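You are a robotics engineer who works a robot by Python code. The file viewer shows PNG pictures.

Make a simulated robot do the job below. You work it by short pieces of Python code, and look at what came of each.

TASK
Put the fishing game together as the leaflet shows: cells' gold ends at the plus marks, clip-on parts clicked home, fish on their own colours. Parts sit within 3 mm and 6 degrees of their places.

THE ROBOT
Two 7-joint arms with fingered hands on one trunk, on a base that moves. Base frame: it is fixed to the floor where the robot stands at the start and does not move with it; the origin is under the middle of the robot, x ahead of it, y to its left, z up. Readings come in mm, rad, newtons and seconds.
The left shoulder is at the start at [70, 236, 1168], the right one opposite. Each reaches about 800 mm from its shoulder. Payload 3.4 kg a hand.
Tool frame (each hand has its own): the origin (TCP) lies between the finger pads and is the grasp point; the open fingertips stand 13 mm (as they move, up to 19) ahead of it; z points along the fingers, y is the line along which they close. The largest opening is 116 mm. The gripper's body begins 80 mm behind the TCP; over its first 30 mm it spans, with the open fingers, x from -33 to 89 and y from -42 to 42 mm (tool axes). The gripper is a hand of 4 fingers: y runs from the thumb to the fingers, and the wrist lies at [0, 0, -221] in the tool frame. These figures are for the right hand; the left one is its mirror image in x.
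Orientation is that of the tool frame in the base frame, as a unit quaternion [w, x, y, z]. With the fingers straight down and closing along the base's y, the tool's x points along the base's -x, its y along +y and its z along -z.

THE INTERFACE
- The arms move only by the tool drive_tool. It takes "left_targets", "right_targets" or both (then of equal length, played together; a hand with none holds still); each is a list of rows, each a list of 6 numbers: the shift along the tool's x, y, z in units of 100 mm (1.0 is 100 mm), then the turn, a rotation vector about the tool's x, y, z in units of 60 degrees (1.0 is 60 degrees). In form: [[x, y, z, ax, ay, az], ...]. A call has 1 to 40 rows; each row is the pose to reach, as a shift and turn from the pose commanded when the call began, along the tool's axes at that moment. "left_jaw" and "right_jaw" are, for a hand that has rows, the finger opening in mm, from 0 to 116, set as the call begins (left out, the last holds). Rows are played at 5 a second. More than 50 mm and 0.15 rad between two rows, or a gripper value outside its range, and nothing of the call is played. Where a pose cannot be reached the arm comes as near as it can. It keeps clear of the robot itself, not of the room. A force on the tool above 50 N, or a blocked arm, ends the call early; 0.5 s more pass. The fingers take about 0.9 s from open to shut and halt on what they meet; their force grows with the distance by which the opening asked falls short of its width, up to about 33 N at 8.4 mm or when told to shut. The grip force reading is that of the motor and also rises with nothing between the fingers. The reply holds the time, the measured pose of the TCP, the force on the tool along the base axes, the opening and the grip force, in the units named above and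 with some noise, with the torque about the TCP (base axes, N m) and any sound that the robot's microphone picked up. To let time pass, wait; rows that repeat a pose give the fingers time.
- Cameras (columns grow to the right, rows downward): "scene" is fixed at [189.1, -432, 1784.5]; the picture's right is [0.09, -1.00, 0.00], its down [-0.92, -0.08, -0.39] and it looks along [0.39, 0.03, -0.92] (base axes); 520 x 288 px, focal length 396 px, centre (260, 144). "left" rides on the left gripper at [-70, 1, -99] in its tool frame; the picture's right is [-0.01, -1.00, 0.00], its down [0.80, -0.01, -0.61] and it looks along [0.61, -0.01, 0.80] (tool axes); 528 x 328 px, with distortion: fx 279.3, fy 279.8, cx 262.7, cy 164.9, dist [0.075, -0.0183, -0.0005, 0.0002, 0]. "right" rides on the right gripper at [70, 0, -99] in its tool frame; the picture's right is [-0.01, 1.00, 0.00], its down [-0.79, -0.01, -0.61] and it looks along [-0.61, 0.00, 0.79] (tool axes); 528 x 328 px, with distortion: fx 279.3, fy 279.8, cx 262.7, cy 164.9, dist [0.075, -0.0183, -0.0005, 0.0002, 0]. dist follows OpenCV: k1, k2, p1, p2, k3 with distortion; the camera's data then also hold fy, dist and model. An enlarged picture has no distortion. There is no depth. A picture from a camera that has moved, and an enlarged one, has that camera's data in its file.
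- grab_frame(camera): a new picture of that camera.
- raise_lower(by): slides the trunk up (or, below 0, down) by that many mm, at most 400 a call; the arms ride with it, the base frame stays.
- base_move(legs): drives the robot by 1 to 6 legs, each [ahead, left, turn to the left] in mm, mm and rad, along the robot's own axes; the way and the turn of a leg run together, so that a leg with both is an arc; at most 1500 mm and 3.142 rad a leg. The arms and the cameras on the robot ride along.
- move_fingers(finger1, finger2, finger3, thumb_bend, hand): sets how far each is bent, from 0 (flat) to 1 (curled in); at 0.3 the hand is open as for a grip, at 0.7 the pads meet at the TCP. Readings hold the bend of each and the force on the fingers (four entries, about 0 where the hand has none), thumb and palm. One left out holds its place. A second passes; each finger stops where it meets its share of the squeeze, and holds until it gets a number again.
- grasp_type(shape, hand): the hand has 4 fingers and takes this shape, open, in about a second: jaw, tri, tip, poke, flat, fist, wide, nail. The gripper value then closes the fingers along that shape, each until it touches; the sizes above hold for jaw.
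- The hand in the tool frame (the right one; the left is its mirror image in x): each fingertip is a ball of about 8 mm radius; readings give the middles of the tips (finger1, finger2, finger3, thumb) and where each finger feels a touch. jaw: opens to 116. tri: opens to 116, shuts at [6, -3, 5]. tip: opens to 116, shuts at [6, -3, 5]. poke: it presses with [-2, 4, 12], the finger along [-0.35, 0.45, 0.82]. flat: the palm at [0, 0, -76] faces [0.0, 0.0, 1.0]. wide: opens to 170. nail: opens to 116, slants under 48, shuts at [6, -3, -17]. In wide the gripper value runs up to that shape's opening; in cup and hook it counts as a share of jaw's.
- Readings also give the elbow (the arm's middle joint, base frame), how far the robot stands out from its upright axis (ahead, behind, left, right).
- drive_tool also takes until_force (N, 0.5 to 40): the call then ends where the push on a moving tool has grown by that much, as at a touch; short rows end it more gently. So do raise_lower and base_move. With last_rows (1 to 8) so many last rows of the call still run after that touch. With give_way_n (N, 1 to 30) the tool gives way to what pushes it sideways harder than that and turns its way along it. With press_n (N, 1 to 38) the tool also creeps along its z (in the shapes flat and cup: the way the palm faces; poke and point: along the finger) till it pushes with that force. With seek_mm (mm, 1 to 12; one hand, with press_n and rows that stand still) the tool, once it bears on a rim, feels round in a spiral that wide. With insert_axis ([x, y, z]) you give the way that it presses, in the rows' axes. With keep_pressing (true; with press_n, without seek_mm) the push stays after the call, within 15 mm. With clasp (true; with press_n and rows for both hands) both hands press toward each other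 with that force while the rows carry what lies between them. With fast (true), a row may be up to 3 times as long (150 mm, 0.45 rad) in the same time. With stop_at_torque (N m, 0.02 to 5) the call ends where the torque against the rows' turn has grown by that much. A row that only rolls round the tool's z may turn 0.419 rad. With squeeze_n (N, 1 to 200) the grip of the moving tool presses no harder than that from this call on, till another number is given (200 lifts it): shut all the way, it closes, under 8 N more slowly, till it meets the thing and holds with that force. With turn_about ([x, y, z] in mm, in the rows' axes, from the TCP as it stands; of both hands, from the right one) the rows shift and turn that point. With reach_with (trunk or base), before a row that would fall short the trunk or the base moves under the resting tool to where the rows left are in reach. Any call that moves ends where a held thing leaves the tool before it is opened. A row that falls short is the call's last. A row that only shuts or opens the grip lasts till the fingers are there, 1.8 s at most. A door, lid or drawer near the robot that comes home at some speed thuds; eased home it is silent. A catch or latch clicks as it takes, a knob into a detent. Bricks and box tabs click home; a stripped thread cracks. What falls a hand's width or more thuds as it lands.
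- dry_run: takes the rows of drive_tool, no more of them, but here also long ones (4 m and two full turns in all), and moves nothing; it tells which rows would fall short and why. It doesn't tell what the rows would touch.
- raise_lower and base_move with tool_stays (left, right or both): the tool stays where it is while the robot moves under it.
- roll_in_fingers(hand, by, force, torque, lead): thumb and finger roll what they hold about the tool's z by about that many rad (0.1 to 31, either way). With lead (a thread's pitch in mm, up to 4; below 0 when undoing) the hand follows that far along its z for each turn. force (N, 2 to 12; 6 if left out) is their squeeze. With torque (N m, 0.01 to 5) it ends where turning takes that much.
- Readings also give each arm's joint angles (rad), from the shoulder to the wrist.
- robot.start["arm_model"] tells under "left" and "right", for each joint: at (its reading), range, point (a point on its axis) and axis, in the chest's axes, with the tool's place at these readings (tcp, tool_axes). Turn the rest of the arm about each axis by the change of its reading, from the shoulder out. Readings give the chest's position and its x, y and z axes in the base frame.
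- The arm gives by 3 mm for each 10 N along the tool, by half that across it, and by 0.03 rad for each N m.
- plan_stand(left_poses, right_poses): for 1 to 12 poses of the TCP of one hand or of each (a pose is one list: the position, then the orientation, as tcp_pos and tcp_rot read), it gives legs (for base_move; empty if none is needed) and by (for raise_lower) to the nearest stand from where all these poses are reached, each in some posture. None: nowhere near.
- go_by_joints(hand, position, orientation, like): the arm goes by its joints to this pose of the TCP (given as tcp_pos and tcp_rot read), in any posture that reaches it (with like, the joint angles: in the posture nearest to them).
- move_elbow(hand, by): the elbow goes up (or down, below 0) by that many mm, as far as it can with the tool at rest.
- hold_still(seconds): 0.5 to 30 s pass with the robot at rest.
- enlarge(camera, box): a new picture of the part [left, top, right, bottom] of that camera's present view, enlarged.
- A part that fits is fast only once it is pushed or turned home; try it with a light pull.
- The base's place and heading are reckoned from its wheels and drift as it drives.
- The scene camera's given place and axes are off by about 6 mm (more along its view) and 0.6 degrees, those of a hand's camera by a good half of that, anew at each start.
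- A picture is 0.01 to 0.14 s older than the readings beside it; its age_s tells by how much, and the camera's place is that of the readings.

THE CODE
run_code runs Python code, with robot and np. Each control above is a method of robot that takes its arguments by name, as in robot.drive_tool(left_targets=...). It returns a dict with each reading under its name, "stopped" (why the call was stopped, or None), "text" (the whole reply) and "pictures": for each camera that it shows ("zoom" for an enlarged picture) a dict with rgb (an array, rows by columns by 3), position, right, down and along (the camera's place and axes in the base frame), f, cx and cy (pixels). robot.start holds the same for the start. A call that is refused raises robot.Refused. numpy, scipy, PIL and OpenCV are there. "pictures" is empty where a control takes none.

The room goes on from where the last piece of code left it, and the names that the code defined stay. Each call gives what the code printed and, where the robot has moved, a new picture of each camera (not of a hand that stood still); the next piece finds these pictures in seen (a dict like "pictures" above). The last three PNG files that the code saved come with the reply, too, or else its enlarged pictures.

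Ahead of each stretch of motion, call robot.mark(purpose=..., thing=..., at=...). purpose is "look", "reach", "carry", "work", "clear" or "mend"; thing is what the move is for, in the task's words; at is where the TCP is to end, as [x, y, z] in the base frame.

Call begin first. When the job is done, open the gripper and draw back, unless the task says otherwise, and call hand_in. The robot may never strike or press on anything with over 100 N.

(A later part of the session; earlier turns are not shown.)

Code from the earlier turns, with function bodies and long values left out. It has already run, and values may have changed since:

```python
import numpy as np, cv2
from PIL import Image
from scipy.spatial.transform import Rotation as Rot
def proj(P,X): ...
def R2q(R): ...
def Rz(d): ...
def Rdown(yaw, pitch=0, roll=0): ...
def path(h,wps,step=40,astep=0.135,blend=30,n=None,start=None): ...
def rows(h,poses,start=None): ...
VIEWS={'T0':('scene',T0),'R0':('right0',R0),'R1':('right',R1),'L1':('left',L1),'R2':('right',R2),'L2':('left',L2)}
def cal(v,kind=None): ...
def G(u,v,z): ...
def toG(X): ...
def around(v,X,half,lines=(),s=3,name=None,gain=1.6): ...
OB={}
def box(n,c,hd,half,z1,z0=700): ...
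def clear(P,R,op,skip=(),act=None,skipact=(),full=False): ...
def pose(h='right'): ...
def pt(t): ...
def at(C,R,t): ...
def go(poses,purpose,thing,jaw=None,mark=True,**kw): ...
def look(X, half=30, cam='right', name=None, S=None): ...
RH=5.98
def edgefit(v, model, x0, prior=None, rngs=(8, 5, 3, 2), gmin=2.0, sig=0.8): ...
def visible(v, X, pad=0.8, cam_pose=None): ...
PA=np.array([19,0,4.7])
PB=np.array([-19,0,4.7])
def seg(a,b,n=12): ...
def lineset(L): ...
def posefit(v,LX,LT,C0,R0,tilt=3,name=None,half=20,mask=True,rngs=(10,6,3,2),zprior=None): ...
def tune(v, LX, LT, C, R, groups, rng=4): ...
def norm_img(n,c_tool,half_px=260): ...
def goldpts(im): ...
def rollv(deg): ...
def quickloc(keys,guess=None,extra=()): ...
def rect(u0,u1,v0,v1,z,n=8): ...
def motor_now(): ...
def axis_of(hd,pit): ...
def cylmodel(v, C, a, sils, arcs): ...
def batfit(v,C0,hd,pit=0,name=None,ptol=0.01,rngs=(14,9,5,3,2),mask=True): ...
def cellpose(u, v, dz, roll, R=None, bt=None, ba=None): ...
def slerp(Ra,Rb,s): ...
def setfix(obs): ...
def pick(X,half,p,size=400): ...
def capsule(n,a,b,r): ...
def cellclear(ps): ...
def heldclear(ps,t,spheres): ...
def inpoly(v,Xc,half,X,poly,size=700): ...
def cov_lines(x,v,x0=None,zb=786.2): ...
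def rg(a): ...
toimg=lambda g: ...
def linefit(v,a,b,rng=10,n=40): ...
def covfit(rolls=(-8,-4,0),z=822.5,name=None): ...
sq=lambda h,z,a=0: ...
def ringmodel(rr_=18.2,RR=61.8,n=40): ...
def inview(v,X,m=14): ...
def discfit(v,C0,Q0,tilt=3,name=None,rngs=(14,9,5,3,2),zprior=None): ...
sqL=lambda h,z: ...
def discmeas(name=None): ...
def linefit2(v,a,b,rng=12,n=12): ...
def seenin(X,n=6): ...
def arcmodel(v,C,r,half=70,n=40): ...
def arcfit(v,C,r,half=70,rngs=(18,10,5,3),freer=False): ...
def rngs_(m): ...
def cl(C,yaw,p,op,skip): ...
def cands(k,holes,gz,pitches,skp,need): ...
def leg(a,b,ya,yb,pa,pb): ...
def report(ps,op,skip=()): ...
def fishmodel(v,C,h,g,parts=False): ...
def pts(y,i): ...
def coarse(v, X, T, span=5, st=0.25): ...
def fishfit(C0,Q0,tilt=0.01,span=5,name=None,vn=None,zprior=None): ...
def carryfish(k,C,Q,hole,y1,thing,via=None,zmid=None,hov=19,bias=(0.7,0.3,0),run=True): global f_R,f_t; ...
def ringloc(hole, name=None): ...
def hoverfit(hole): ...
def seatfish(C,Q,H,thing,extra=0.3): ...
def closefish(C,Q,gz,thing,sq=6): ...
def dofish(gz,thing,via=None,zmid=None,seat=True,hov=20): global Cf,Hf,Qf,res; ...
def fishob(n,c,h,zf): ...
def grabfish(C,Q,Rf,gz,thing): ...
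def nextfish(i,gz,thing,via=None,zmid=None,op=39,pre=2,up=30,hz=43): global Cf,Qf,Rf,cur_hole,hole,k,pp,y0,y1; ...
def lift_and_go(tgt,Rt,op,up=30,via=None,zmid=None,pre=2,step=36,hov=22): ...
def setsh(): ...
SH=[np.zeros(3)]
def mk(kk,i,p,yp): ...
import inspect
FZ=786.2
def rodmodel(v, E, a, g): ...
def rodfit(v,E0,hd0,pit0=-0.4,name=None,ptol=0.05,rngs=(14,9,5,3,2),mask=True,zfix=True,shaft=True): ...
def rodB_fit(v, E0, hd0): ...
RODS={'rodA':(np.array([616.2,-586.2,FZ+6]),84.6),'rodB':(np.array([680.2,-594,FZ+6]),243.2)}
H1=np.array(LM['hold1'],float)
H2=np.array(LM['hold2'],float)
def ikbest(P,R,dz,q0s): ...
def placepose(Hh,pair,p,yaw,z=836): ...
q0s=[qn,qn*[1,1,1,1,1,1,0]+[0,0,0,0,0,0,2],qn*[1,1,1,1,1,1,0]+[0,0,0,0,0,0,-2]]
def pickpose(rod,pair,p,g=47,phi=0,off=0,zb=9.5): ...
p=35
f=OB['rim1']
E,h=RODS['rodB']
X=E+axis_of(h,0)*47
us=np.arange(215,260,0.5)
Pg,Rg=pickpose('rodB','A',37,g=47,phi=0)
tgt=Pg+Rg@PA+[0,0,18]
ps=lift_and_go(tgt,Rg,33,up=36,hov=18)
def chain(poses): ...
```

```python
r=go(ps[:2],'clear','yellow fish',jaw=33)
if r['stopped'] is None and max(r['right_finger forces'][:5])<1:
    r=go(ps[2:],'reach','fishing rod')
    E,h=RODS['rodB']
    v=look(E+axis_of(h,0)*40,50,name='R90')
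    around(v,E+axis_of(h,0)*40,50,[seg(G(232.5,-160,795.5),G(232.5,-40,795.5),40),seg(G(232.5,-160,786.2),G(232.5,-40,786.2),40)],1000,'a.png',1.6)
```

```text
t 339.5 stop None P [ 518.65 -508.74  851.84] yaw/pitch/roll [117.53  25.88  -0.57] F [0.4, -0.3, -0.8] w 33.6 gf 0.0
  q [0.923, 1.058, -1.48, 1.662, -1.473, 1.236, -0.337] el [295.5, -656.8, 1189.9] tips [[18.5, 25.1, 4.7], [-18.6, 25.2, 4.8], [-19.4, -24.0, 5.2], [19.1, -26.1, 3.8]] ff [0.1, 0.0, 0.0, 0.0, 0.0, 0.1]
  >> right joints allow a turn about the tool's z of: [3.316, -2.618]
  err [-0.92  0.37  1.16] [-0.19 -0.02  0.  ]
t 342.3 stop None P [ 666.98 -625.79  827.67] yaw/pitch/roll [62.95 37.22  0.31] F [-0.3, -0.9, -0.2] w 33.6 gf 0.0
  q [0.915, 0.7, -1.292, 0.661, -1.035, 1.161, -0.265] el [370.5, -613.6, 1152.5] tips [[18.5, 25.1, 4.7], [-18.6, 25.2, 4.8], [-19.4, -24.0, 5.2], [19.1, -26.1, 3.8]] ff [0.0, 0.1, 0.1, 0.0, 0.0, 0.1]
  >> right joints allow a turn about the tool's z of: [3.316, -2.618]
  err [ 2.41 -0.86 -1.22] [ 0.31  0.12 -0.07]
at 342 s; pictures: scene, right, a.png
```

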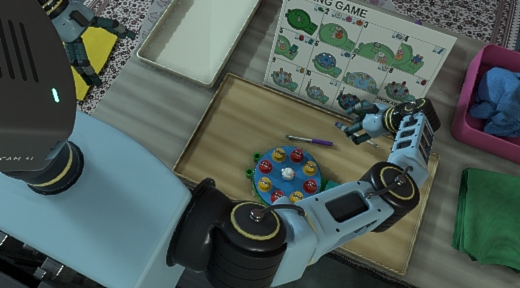

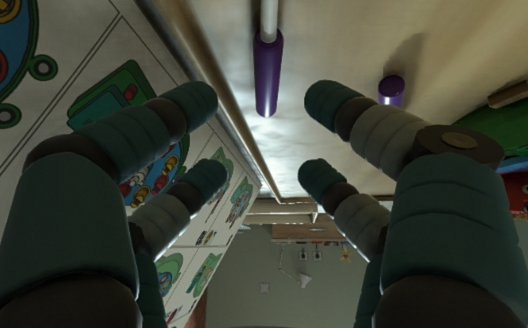

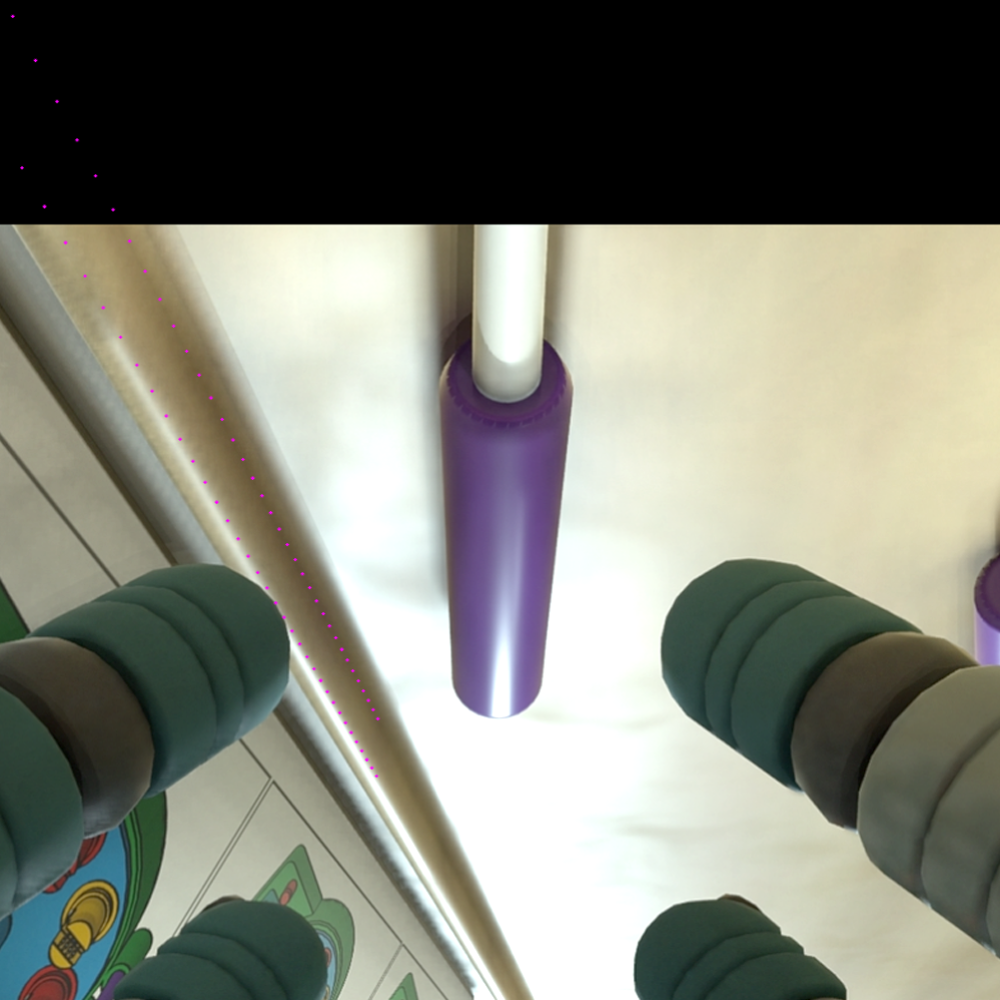

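```python
def handlemodel(v,E,a,L=55,ends=True,x0=3,x1=None):
    x1=x1 or L-4
    X,T=cylmodel(v,E,a,[(x0,x1,6.0,26)],[])
    if not ends: return X,T
    w=v['position']-E; fromtip=(w@a)>0
    # far end: arc facing the camera; near end: arc facing away
    if fromtip: A=[(0.6,5.8,65,16)]
    else: A=[(L-0.6,5.8,65,16)]
    X2,T2=cylmodel(v,E,a,[],A); return np.vstack([X,X2]),np.vstack([T,T2])
def lyingfit(v,E0,h0,name=None,zsig=0.01):
    mod=lambda y:handlemodel(v,y[:3],axis_of(y[3],-0.4))
    y,e=edgefit(v,mod,np.r_[E0,h0],lambda y:[(y[2]-E0[2])/zsig*0.3],(25,14,9,5,3,2))
    if name:
        a=axis_of(y[3],-0.4); t=np.linspace(0,2*np.pi,40)[:,None]; s=np.cross(a,[0,0,1]); u_=np.cross(s,a)
        cs=[y[:3]+a*x+r_*(np.cos(t)*s+np.sin(t)*u_) for x,r_ in [(54,6),(55,3.0)]]
        around(v,y[:3]+a*32,28,[mod(y)[0]]+cs,1000,name,1.6)
    return y,e
v=cal('R90'); E,h=RODS['rodB']
y,e=lyingfit(v,E,h,'a.png'); print(y,e)
y2,e=lyingfit(v,y[:3],y[3],None,zsig=50); print(y2,e)
P,R=pose(); print('PA',pt(PA),'rel',Rz(-y[3])@(pt(PA)-y[:3]))
```

```text
[ 679.78 -595.67  792.19  242.49] 0.6573271753349144
[ 681.54 -592.18  790.37  242.35] 0.14280796646872956
PA [ 661.37 -636.73  812.43] rel [44.91  2.64 20.24]
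at 342 s; pictures: a.png
```

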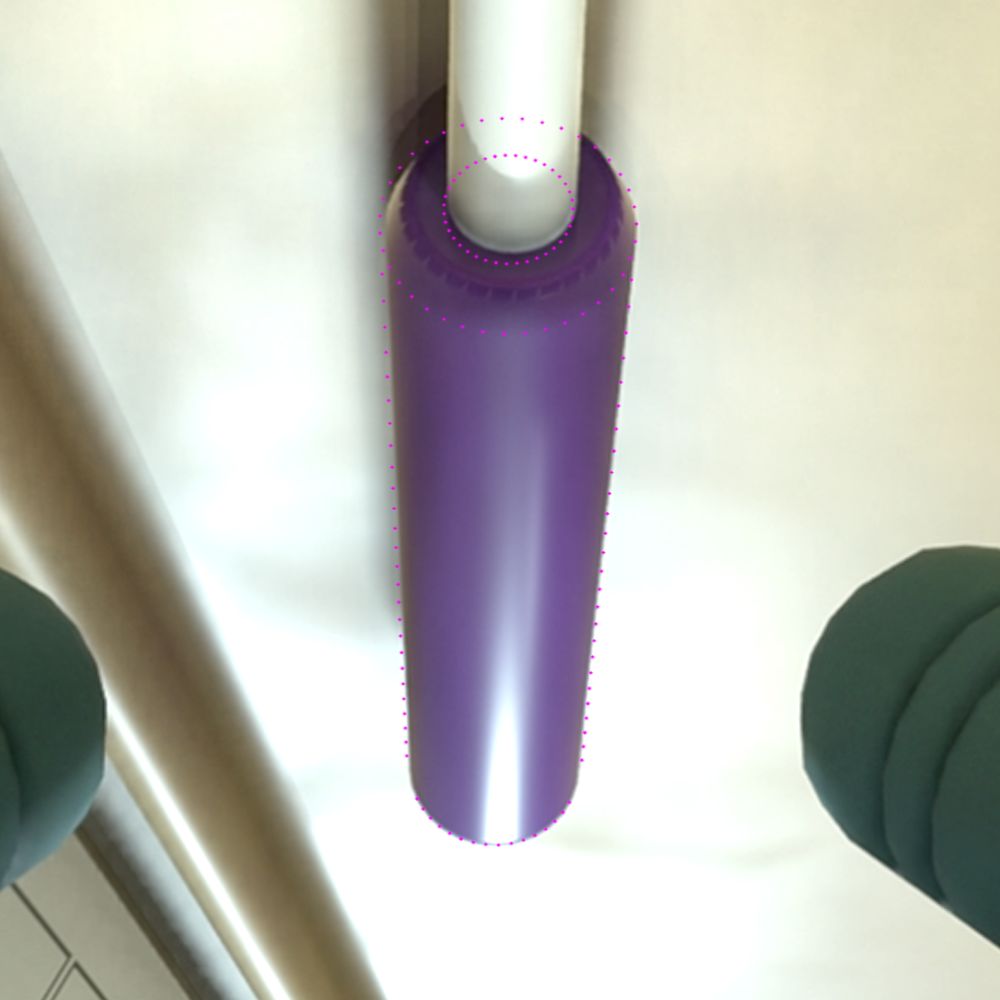

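```python
Em=(y[:3]+y2[:3])/2; hB=242.4
RODS['rodB']=(np.array([Em[0],Em[1],FZ+6]),hB)
Pg,Rg=pickpose('rodB','A',37,g=46.5,phi=0,zb=9.3-1.6)
A=Pg+Rg@PA; A+=Rg[:,1]*0.4; A0=pt(PA)
ps=[at(np.r_[(A0+(A-A0)*k)[:2],A[2]+dz],Rg,PA) for k,dz in [(0.7,16),(1,12),(1,7.5),(1,4),(1,1.8),(1,0)]]
report(ps,19)
r=go(ps,'reach','fishing rod',jaw=19,until_force=2)
print(pt(PA))
v=look(Em+axis_of(hB,0)*40,36,name='R91')
y,e=lyingfit(v,RODS['rodB'][0],hB,'a.png'); print(y,e,'rel',Rz(-y[3])@(pt(PA)-y[:3]))
y2,e=lyingfit(v,y[:3],y[3],None,zsig=50); print(y2,e,'rel',Rz(-y2[3])@(pt(PA)-y2[:3]))
vl=look(Em+axis_of(hB,0)*40,40,cam='left'); around(vl,Em+axis_of(hB,0)*40,40,[],900,'b.png',1.4)
```

```text
6 [(8.5, 'rodB'), (6.3, 'rodB'), (3.8, 'rim1'), (1.9, 'rim1'), (0.3, 'floor'), (-1.5, 'floor')]
t 344.3 stop stopped in row 6 (right hand): the force on the tool changed by as much as was asked; the commanded pose now lies on the row's line, as far along as the tool got P [ 664.31 -624.01  810.32] yaw/pitch/roll [62.32 37.1   0.36] F [0.5, 0.5, 0.4] w 19.8 gf 0.0
  q [0.895, 0.648, -1.283, 0.565, -1.025, 1.157, -0.318] el [379.7, -600.3, 1142.9] tips [[18.7, 16.9, 4.3], [-19.7, 17.7, 3.2], [-19.1, -18.0, 3.7], [18.1, -17.9, 4.5]] ff [0.2, 0.0, 0.1, 0.0, 0.0, 0.0]
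  >> right joints allow a turn about the tool's z of: [3.316, -2.618]
  >> stopped in row 6 (right hand): the force on the tool changed by as much as was asked; the commanded pose now lies on the row's line, as far along as the tool got
  err [-0.18  0.    1.23] [0.22 0.21 0.13]
[ 658.56 -634.9   795.11]
[ 681.28 -591.77  791.03  242.28] 0.2357450210479775 rel [48.75 -0.05  4.08]
[ 681.75 -590.88  790.69  242.28] 0.21548024535748814 rel [49.76 -0.05  4.43]
at 344 s; pictures: scene, right, a.png, b.png
```

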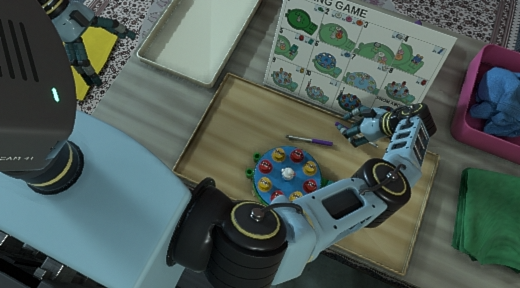

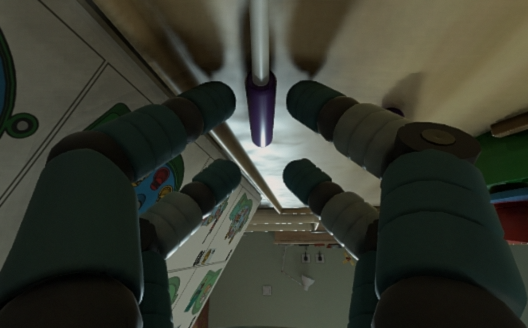

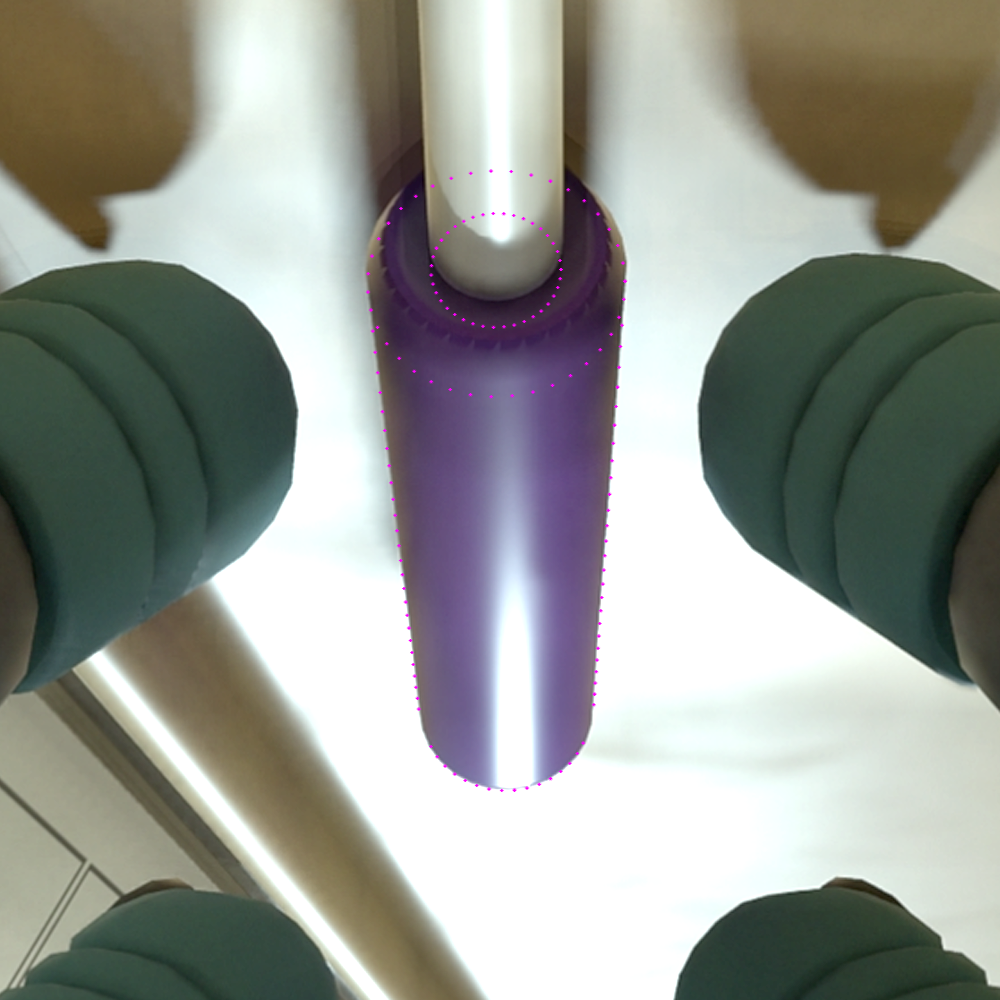

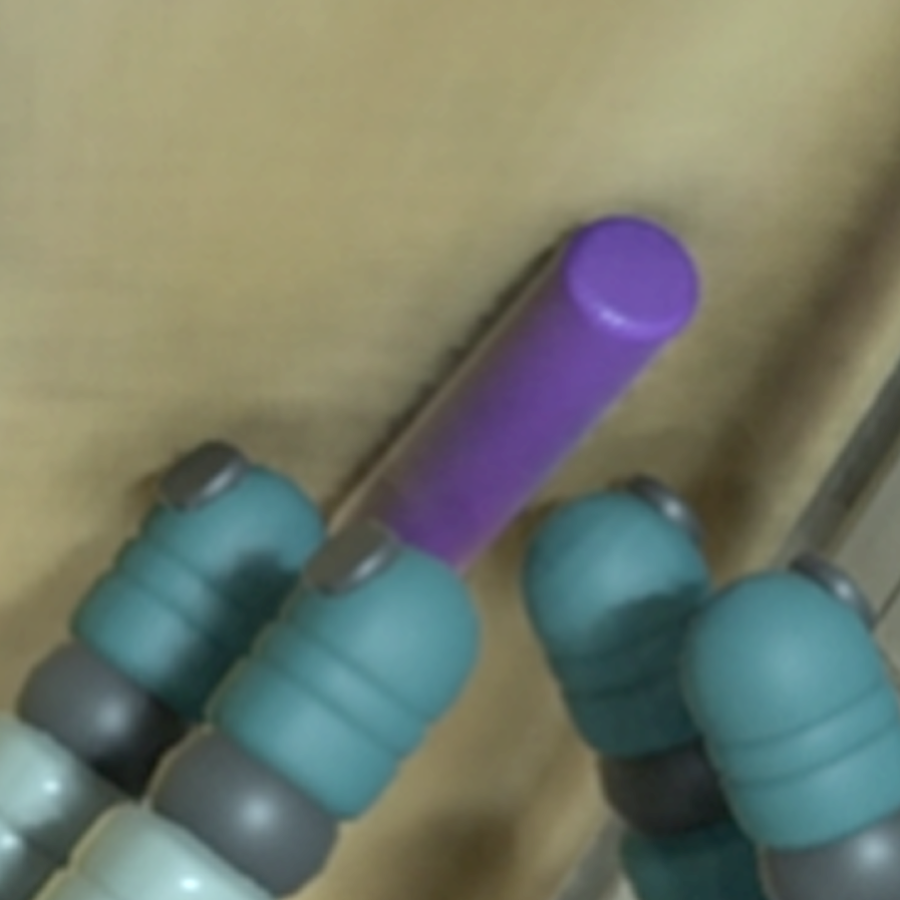

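```python
P,R=pose(); a=axis_of(242.3,0)
pg=(P-a*1.2+[0,0,-0.6],R)
r=go([pg]*6,'reach','fishing rod',jaw=0,squeeze_n=6)
v=look(pt(PA)-a*8,36,name='R92')
y2,e=lyingfit(v,y2[:3],y2[3],'a.png',zsig=50); print(y2,e,'rel',Rz(-y2[3])@(pt(PA)-y2[:3]))
```

```text
t 346.0 stop None P [ 663.58 -624.28  809.74] yaw/pitch/roll [62.42 37.11  0.39] F [0.2, 0.0, 2.3] w 5.0 gf 5.6
  q [0.895, 0.642, -1.285, 0.562, -1.026, 1.155, -0.316] el [382.0, -601.6, 1144.9] tips [[19.4, 10.7, 3.7], [-19.3, 4.9, 4.4], [-19.2, -7.1, 4.0], [18.3, -9.5, 4.2]] ff [6.0, 0.1, 0.1, 0.0, 5.0, 0.1]
  >> right_touch: [[19.9, 6.6, 6.8], -, -, [19.5, -5.8, 6.3]]
  >> right joints allow a turn about the tool's z of: [3.316, -2.618]
  err [-1.29 -1.34  0.02] [0.02 0.02 0.12]
[ 680.   -592.39  789.9   242.34] 0.20626161094430417 rel [48.19  0.24  4.63]
at 346 s; pictures: scene, right, a.png
```

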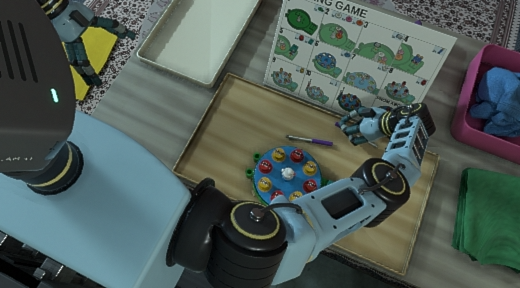

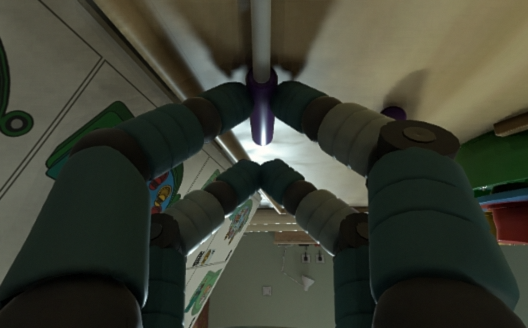

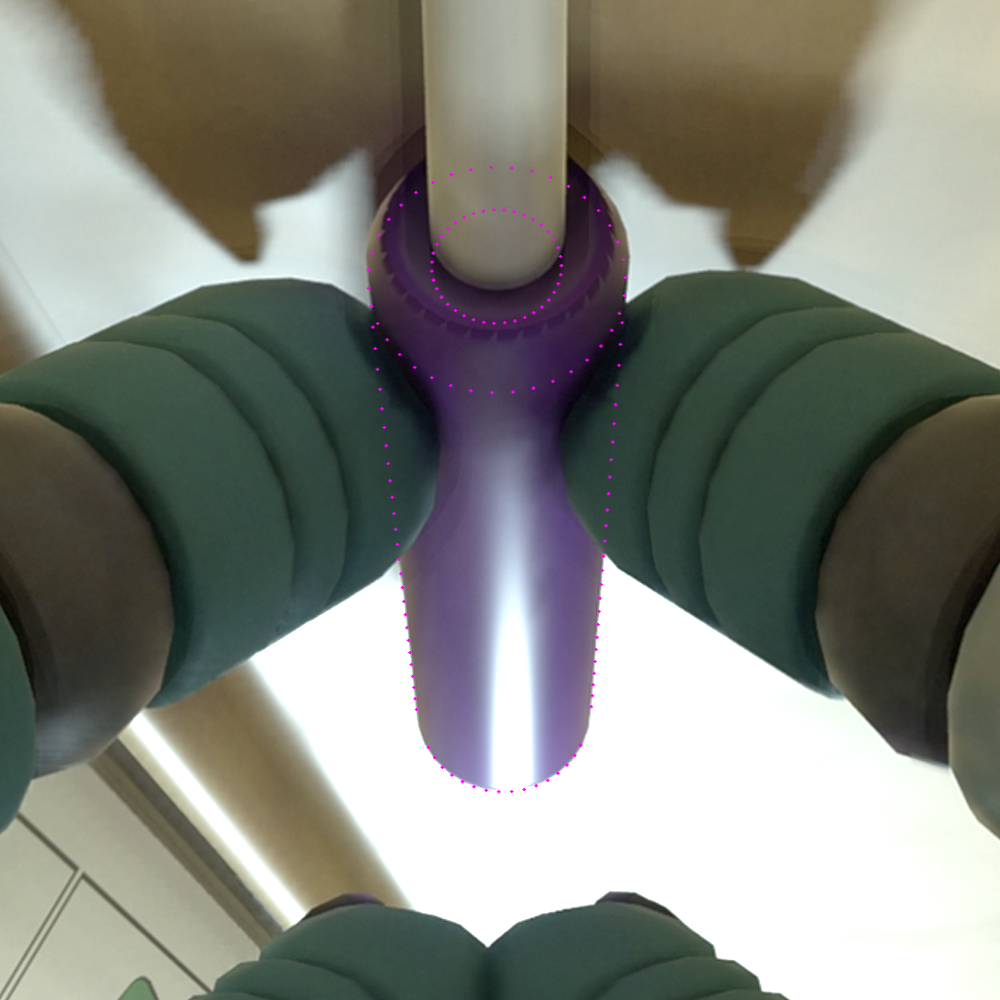

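```python
P,R=pose(); r_E=R.T@(y2[:3]-P); r_a=R.T@axis_of(y2[3],-0.4); print(r_E,r_a)
ps=[(P+[0,0,z],R) for z in (2.5,7,13,20)]
r=go(ps,'carry','fishing rod')
def heldfit(v,E0,a0,name=None,rngs=(14,9,5,3,2),asig=4,dsig=2.0,shaft=None):
    # handle silhouettes (where the fingers do not hide them), end arc, shaft silhouettes
    a0=a0/np.linalg.norm(a0); s=np.cross(a0,v['along']); s/=np.linalg.norm(s); u_=np.cross(s,a0)
    def raw(y):
        a=a0+np.radians(y[3])*s+np.radians(y[4])*u_; a/=np.linalg.norm(a)
        X,T=cylmodel(v,y[:3],a,[(3,30,RH,22)],[(0.6,RH-0.2,65,18)]+([] if TOPL is None else [(TOPL,RSH,70,12)]))
        return X,T,a
    X0=raw(np.r_[E0,0,0])[0]; p=proj(v,X0); Hh,Wd=v['rgb'].shape[:2]
    m=visible(v,X0,0.5)&(p[:,0]>8)&(p[:,1]>8)&(p[:,0]<Wd-8)&(p[:,1]<Hh-8)
    mod=lambda y:(raw(y)[0][m],raw(y)[1][m])
    y,e=edgefit(v,mod,np.r_[E0,0,0],lambda y:np.r_[y[3:5]/asig*0.3,(y[:3]-E0)/dsig*0.1],rngs)
    if name: around(v,y[:3]+raw(y)[2]*32,30,[mod(y)[0]],1000,name,1.6)
    return y[:3],raw(y)[2],e,m.sum()
RH=6.0; TOPL=None; RSH=3.0
P,R=pose(); v=look(pt(PA)-a*8,36,name='R93')
E,aa,e,n=heldfit(v,P+R@r_E,R@r_a,'a.png'); print(R.T@(E-P),R.T@aa,e,n,'elev',np.degrees(np.arcsin(aa[2])))
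vl=look(pt(PA)+a*15,80,cam='left',name='L21'); around(vl,pt(PA)+a*15,70,[seg(E,E+aa*128,60)],900,'b.png',1.4)
```

```text
[-16.63  -0.05  37.47] [ 0.8   0.01 -0.6 ]
t 347.4 stop stopped in row 4 (right hand): the held thing left the tool; the commanded pose is now the measured one P [ 663.32 -621.98  820.98] yaw/pitch/roll [62.31 37.08  0.41] F [0.2, -0.4, -0.1] w 0.2 gf 3.2
  q [0.897, 0.703, -1.288, 0.67, -1.035, 1.141, -0.262] el [371.4, -609.1, 1146.9] tips [[19.6, 7.4, 5.1], [-18.9, 6.4, 5.0], [-19.1, -7.7, 6.6], [17.5, -7.2, 5.5]] ff [0.1, 0.0, 0.0, 0.0, 0.0, 0.1]
  >> right joints allow a turn about the tool's z of: [3.316, -2.793]
  >> stopped in row 4 (right hand): the held thing left the tool; the commanded pose is now the measured one
  err [-0.25  2.3  -8.76] [-0.02  0.03 -0.09]
code94:7: RuntimeWarning: invalid value encountered in sqrt
  off=r_*(sg*s*np.sqrt(1-(r_/D)**2)+w*r_/D)
[ 55.54  -0.44 -78.95] [ 0.56  0.68 -0.48] 0.0 40 elev 2.662657074813771
at 347 s; pictures: scene, right, a.png, b.png
```

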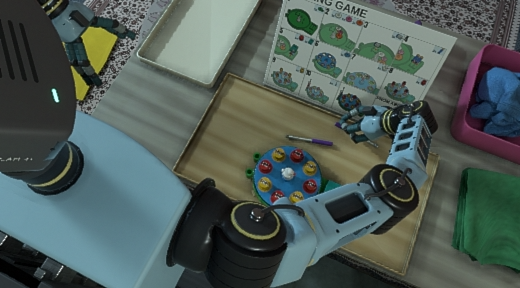

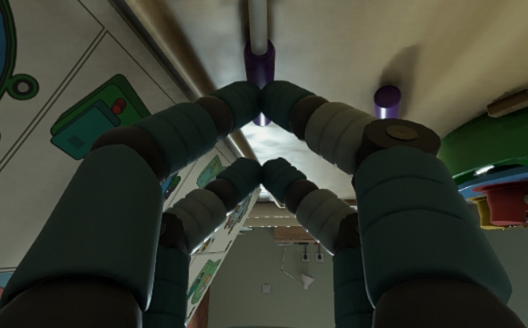

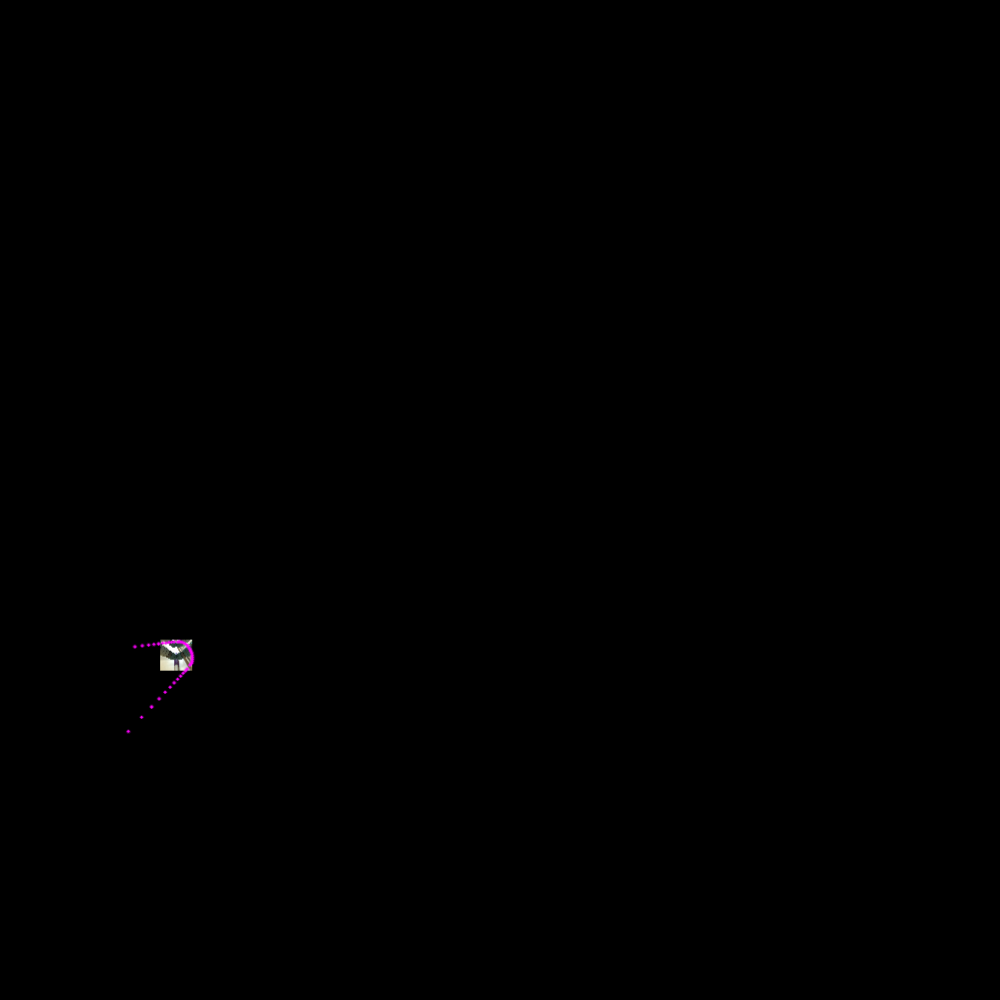

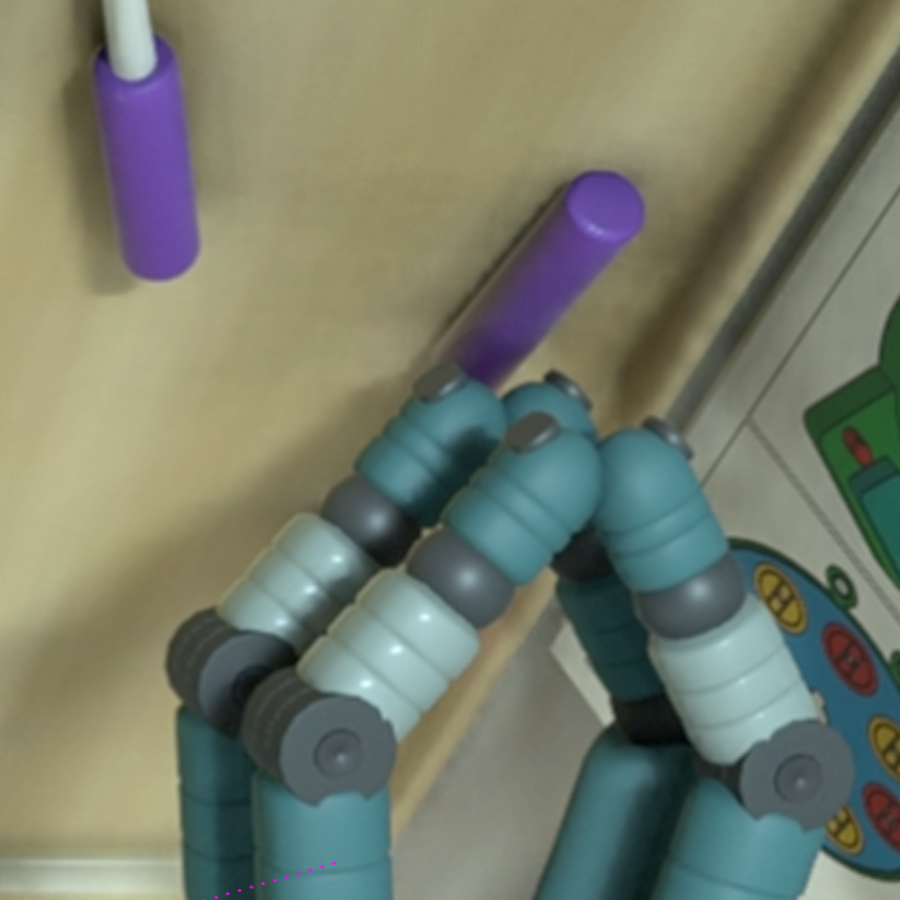

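```python
names=['R1','R2','R3','R4','R5','R6','R7','R8','R9','R10','L1','L2','L3','L4','L5','L6','L7','L8']
ims=[]
for n in names:
    im=VIEWS[n][1]['rgb']; s=310/max(im.shape[:2]); im=cv2.resize(im,None,fx=s,fy=s,interpolation=cv2.INTER_AREA)
    c=np.zeros((310,310,3),np.uint8); c[:im.shape[0],:im.shape[1]]=np.clip(im.astype(float)*1.4,0,255); cv2.putText(c,n,(5,20),0,0.7,(255,0,255),2); ims.append(c)
Image.fromarray(np.vstack([np.hstack(ims[i*6:i*6+6]) for i in range(3)])).save('a.png')
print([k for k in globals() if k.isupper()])
```

```text
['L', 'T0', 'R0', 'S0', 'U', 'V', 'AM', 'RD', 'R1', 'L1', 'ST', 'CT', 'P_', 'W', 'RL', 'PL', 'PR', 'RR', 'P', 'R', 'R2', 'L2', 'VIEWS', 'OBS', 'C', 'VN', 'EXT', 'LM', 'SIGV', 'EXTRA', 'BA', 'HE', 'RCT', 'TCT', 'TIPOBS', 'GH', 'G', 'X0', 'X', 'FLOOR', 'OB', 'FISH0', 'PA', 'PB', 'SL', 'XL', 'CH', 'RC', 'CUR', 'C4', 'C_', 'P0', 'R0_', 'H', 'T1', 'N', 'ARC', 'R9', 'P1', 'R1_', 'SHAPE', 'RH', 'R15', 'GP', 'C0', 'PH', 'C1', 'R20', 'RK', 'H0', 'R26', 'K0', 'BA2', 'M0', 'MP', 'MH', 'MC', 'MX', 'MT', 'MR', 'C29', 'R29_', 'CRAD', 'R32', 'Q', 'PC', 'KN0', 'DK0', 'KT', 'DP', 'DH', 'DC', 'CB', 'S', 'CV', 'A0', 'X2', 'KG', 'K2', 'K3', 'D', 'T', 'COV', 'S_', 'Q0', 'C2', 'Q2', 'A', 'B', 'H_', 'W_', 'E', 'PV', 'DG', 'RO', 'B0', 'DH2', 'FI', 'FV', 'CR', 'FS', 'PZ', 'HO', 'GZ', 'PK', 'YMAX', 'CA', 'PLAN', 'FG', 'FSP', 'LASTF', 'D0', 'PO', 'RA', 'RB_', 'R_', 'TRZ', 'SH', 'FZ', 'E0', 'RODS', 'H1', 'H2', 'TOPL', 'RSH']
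at 347 s; pictures: a.png
```

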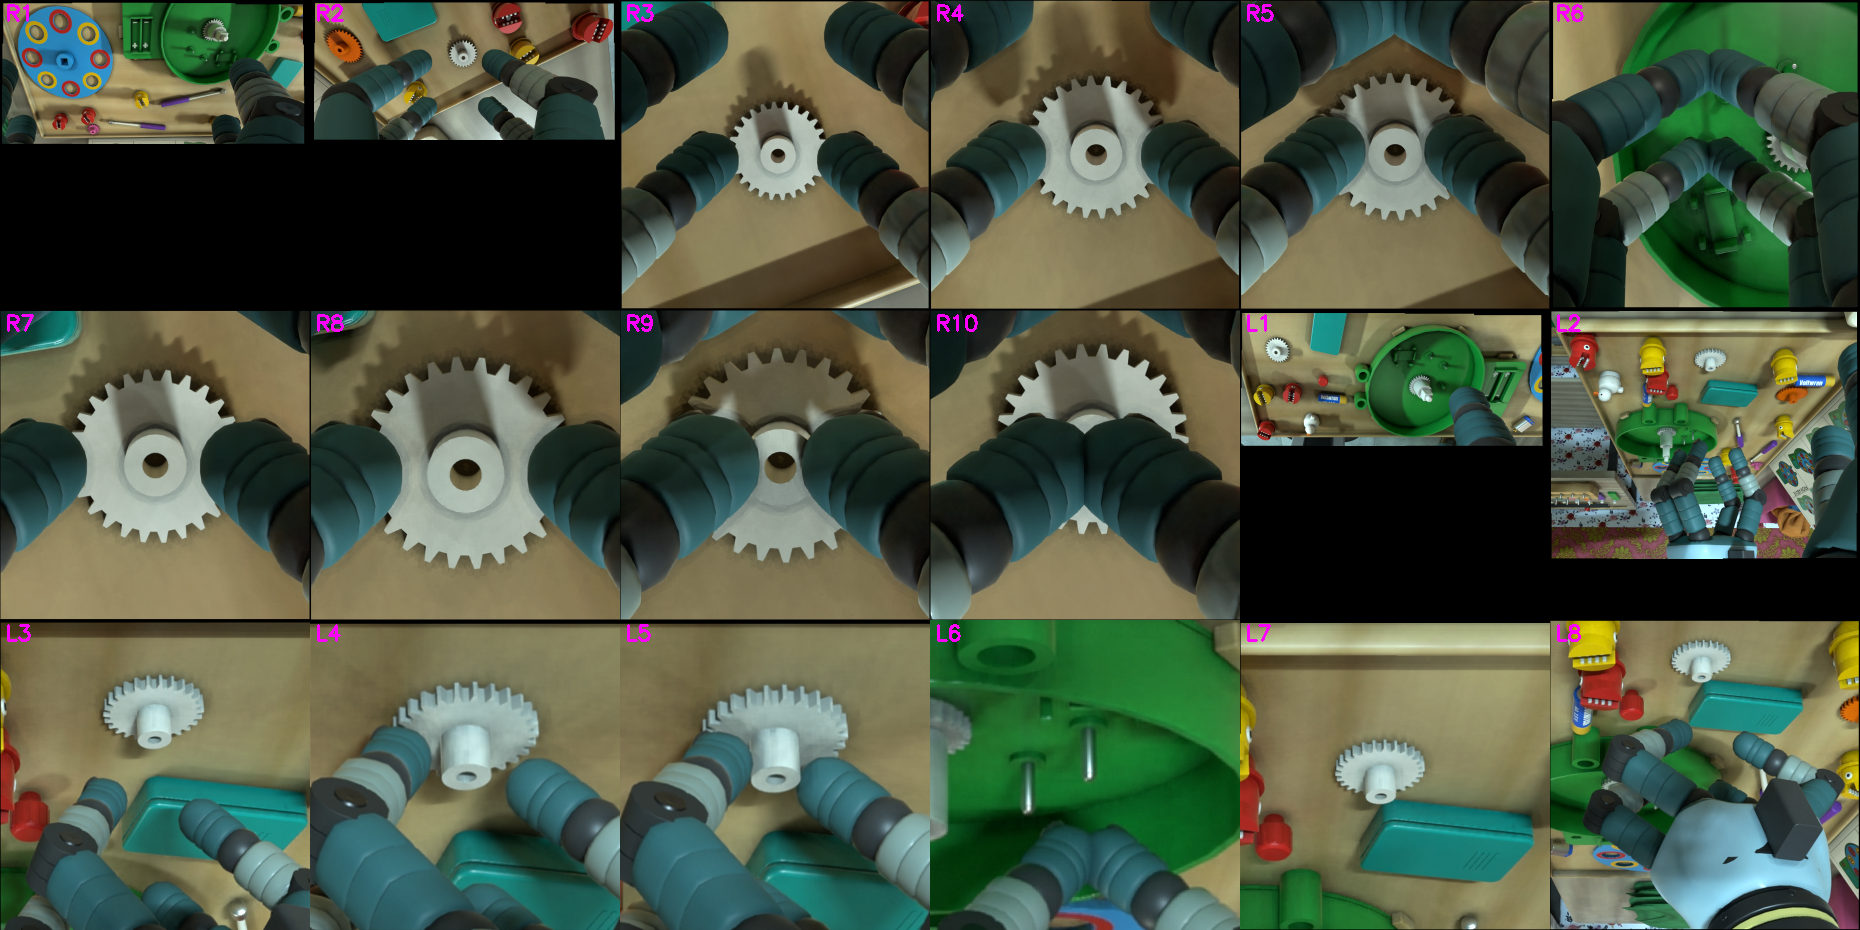

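```python
def big(n,S=900,g=2.0):
    im=VIEWS[n][1]['rgb']; s=S/max(im.shape[:2]); im=cv2.resize(im,None,fx=s,fy=s,interpolation=cv2.INTER_CUBIC)
    c=np.zeros((S,S,3),np.uint8); c[:im.shape[0],:im.shape[1]]=np.clip(im.astype(float)*g,0,255)[:S,:S]; cv2.putText(c,n,(5,25),0,0.9,(255,0,255),2); return c
Image.fromarray(np.hstack([big('R4'),big('R5')])).save('a.png')
Image.fromarray(np.hstack([big('R3'),big('R9')])).save('b.png')
Image.fromarray(np.vstack([np.hstack([big(n,470,1.6) for n in row]) for row in (['R11','R12','R13','R14'],['L9','L10','R15','R16'])])).save('c.png')
```

```text
at 347 s; pictures: a.png, b.png, c.png
```

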